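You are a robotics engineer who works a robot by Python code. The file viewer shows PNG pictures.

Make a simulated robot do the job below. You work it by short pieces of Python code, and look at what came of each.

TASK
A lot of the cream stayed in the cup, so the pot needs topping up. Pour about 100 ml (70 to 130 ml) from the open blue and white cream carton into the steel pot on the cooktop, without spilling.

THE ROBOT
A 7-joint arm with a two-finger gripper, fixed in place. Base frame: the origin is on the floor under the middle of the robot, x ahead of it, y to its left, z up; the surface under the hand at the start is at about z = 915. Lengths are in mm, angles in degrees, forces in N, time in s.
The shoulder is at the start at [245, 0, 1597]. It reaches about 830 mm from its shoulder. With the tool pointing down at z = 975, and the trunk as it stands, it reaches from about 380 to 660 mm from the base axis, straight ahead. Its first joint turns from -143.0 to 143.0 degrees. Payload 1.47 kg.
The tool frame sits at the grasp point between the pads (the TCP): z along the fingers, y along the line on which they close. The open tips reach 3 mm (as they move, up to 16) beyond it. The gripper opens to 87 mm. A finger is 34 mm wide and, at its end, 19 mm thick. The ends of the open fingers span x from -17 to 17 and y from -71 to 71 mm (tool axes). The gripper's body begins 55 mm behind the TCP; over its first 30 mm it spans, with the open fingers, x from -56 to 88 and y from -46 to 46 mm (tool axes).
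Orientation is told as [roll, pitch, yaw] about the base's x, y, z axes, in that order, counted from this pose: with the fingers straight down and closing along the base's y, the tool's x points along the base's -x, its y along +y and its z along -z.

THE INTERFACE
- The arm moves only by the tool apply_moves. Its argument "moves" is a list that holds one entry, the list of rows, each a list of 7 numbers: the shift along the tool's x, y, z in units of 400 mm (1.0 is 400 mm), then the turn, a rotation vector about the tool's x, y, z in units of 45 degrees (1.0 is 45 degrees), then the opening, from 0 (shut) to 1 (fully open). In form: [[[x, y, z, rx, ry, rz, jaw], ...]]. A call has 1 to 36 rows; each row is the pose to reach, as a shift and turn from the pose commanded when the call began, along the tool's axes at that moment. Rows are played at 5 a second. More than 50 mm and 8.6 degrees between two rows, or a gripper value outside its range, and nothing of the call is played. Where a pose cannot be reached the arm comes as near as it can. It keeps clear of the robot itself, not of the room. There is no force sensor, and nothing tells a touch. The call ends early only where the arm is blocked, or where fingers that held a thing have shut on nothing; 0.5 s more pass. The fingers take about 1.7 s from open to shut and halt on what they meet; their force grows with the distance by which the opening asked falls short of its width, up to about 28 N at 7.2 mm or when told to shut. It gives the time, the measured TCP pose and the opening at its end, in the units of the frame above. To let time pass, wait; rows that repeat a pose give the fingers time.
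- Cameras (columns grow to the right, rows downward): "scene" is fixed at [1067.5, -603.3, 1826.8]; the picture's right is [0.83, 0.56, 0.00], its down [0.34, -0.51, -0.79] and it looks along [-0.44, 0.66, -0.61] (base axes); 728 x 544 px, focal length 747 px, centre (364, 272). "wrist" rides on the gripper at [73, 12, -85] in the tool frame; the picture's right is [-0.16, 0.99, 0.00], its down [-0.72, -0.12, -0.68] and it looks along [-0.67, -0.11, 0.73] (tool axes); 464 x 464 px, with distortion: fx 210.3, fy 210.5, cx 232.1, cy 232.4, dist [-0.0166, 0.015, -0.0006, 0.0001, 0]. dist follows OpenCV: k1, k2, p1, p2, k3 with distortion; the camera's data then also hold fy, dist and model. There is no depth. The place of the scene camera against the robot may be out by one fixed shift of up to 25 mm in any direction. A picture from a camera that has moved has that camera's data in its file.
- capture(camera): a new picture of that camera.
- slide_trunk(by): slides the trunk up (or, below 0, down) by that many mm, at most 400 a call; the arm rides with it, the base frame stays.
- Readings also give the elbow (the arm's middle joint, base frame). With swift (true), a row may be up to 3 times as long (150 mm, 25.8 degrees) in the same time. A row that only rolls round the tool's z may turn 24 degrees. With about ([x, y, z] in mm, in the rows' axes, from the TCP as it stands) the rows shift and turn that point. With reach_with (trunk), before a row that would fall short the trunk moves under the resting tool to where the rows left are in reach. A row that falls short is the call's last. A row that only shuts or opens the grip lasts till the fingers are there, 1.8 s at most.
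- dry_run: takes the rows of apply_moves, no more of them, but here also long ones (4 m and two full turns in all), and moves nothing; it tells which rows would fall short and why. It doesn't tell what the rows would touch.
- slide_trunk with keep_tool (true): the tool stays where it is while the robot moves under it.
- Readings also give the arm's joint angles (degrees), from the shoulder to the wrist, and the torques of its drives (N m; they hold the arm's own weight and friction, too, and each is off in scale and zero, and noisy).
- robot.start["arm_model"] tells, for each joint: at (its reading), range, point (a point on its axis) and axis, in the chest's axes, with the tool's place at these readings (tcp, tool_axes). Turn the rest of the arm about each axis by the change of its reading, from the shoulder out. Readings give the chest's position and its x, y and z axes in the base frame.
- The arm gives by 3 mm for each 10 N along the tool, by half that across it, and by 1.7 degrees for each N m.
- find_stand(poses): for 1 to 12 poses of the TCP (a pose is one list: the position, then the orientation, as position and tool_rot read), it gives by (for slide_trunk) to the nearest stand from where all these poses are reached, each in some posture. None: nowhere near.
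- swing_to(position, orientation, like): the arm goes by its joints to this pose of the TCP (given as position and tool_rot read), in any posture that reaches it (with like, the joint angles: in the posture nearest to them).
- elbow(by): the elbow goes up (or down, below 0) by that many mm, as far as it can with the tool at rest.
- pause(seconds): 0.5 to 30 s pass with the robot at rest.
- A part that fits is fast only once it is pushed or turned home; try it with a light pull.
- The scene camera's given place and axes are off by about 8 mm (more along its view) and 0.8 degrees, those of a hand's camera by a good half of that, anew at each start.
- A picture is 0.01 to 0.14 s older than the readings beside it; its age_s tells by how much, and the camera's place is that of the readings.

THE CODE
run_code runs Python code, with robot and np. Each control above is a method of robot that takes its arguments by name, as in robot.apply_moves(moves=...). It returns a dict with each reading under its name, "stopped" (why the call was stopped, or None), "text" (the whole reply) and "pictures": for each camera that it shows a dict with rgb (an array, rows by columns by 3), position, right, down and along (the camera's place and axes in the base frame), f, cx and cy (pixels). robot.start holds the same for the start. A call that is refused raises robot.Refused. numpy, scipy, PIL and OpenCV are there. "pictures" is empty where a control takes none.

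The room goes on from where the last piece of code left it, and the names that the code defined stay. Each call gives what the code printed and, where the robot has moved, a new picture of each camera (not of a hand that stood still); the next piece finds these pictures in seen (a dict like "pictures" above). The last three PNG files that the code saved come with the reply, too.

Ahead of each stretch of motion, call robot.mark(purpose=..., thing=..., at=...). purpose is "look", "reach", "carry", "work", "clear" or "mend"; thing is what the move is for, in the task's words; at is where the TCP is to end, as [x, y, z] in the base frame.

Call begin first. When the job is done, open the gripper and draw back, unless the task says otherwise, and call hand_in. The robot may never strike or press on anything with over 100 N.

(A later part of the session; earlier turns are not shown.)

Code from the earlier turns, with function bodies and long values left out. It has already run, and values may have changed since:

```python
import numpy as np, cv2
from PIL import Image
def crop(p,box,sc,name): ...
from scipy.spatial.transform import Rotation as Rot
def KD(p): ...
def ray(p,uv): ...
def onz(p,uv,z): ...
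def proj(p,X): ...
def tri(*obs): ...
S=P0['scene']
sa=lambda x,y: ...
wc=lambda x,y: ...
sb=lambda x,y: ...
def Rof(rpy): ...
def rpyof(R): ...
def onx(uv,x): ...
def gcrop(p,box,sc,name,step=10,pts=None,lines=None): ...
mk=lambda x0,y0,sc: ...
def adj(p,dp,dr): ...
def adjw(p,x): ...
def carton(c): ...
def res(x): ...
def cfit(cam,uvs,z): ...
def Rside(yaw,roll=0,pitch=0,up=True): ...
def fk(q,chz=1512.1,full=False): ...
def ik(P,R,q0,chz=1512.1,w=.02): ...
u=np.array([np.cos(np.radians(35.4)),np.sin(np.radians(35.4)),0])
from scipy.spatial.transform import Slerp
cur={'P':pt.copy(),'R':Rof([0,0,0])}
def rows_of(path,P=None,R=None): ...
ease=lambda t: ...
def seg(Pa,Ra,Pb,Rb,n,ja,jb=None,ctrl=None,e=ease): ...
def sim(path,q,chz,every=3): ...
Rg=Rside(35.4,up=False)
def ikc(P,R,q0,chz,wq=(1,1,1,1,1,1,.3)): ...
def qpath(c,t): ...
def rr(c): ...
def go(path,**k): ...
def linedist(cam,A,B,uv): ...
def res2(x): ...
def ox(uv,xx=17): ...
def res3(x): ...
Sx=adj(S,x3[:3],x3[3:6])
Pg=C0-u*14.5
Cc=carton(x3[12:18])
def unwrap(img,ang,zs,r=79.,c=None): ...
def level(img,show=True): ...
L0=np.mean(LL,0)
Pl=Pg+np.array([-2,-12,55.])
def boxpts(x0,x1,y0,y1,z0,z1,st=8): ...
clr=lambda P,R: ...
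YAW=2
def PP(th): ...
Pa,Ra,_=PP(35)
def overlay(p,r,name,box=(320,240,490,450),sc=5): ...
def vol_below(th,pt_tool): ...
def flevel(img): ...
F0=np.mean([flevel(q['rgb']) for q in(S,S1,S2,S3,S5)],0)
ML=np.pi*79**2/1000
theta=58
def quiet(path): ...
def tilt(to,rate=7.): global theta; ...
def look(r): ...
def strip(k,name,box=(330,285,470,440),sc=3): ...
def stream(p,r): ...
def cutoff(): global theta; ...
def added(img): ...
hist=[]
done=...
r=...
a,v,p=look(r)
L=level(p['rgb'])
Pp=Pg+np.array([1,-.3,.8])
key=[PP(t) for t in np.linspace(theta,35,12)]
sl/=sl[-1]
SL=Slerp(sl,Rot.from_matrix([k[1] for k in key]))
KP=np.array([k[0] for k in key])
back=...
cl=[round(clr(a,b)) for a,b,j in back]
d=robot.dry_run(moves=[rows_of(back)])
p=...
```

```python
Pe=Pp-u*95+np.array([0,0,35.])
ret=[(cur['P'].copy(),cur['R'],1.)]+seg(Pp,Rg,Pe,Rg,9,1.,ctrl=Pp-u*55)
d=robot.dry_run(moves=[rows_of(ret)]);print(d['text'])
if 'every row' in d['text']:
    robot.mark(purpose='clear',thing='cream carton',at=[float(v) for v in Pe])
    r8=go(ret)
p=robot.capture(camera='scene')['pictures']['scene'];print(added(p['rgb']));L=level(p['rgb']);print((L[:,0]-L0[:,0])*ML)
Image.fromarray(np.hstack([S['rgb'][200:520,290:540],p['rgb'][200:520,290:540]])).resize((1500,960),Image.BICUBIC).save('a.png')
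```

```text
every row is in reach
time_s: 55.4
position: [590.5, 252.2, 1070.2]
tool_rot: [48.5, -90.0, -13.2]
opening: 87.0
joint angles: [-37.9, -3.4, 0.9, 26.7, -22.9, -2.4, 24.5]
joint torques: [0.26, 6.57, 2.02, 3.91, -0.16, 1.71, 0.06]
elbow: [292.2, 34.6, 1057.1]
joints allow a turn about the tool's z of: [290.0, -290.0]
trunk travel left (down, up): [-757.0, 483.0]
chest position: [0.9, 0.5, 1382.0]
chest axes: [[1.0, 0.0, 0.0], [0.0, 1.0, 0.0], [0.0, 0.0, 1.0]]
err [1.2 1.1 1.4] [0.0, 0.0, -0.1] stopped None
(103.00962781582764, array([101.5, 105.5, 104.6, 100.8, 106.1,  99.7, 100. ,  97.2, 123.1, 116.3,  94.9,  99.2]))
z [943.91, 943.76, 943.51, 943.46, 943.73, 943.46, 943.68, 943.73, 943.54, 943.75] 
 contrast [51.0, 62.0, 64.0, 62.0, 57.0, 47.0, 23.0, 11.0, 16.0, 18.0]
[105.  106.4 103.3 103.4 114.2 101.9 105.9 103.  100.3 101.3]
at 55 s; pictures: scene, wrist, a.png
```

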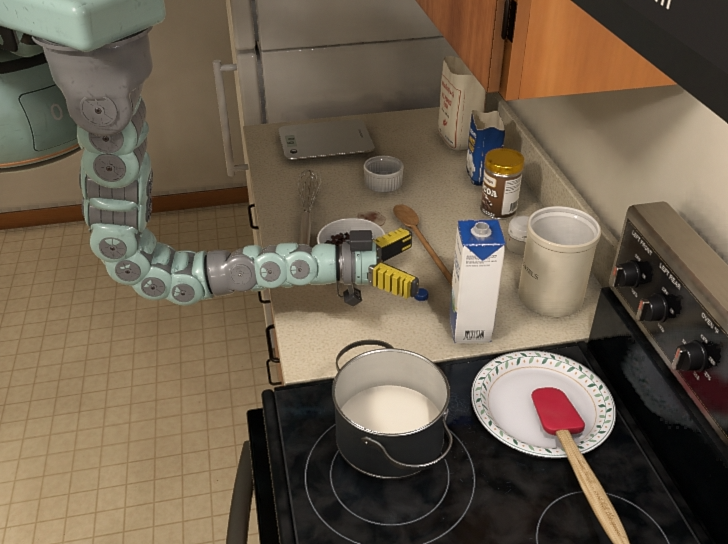

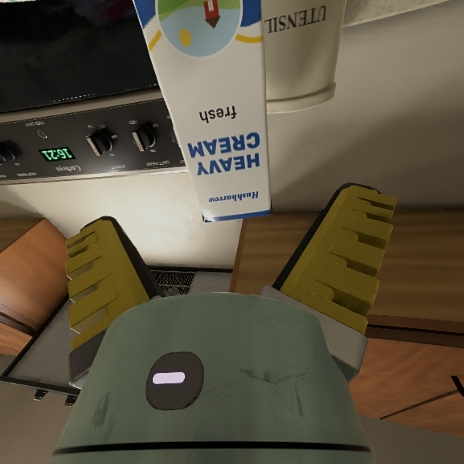

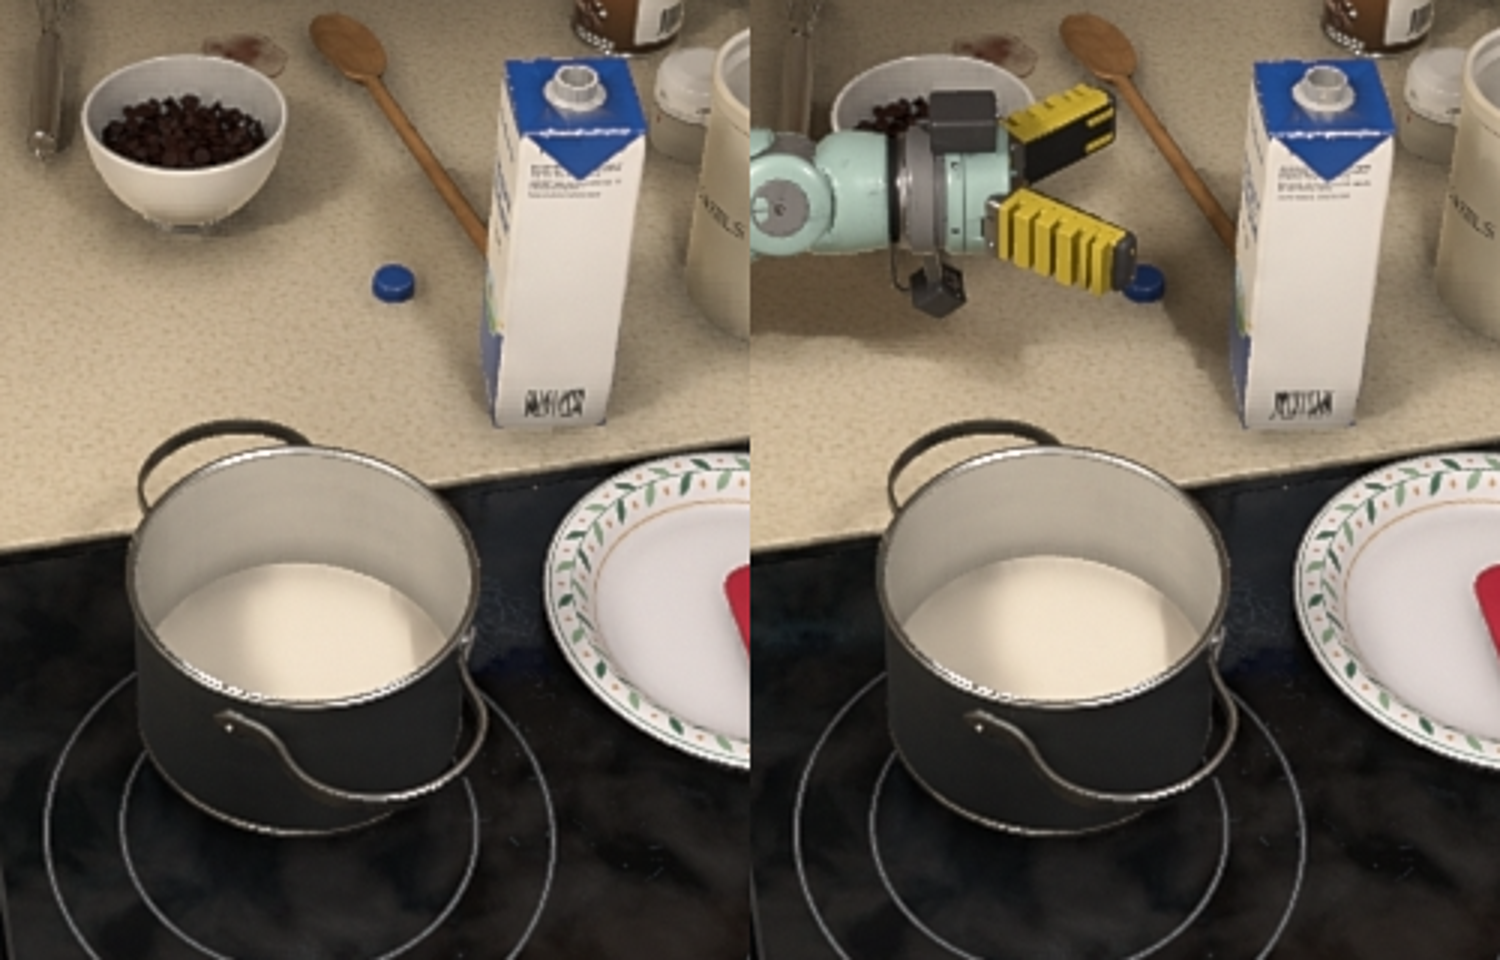

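Request:
hand_in()

```text
Handed in.
```

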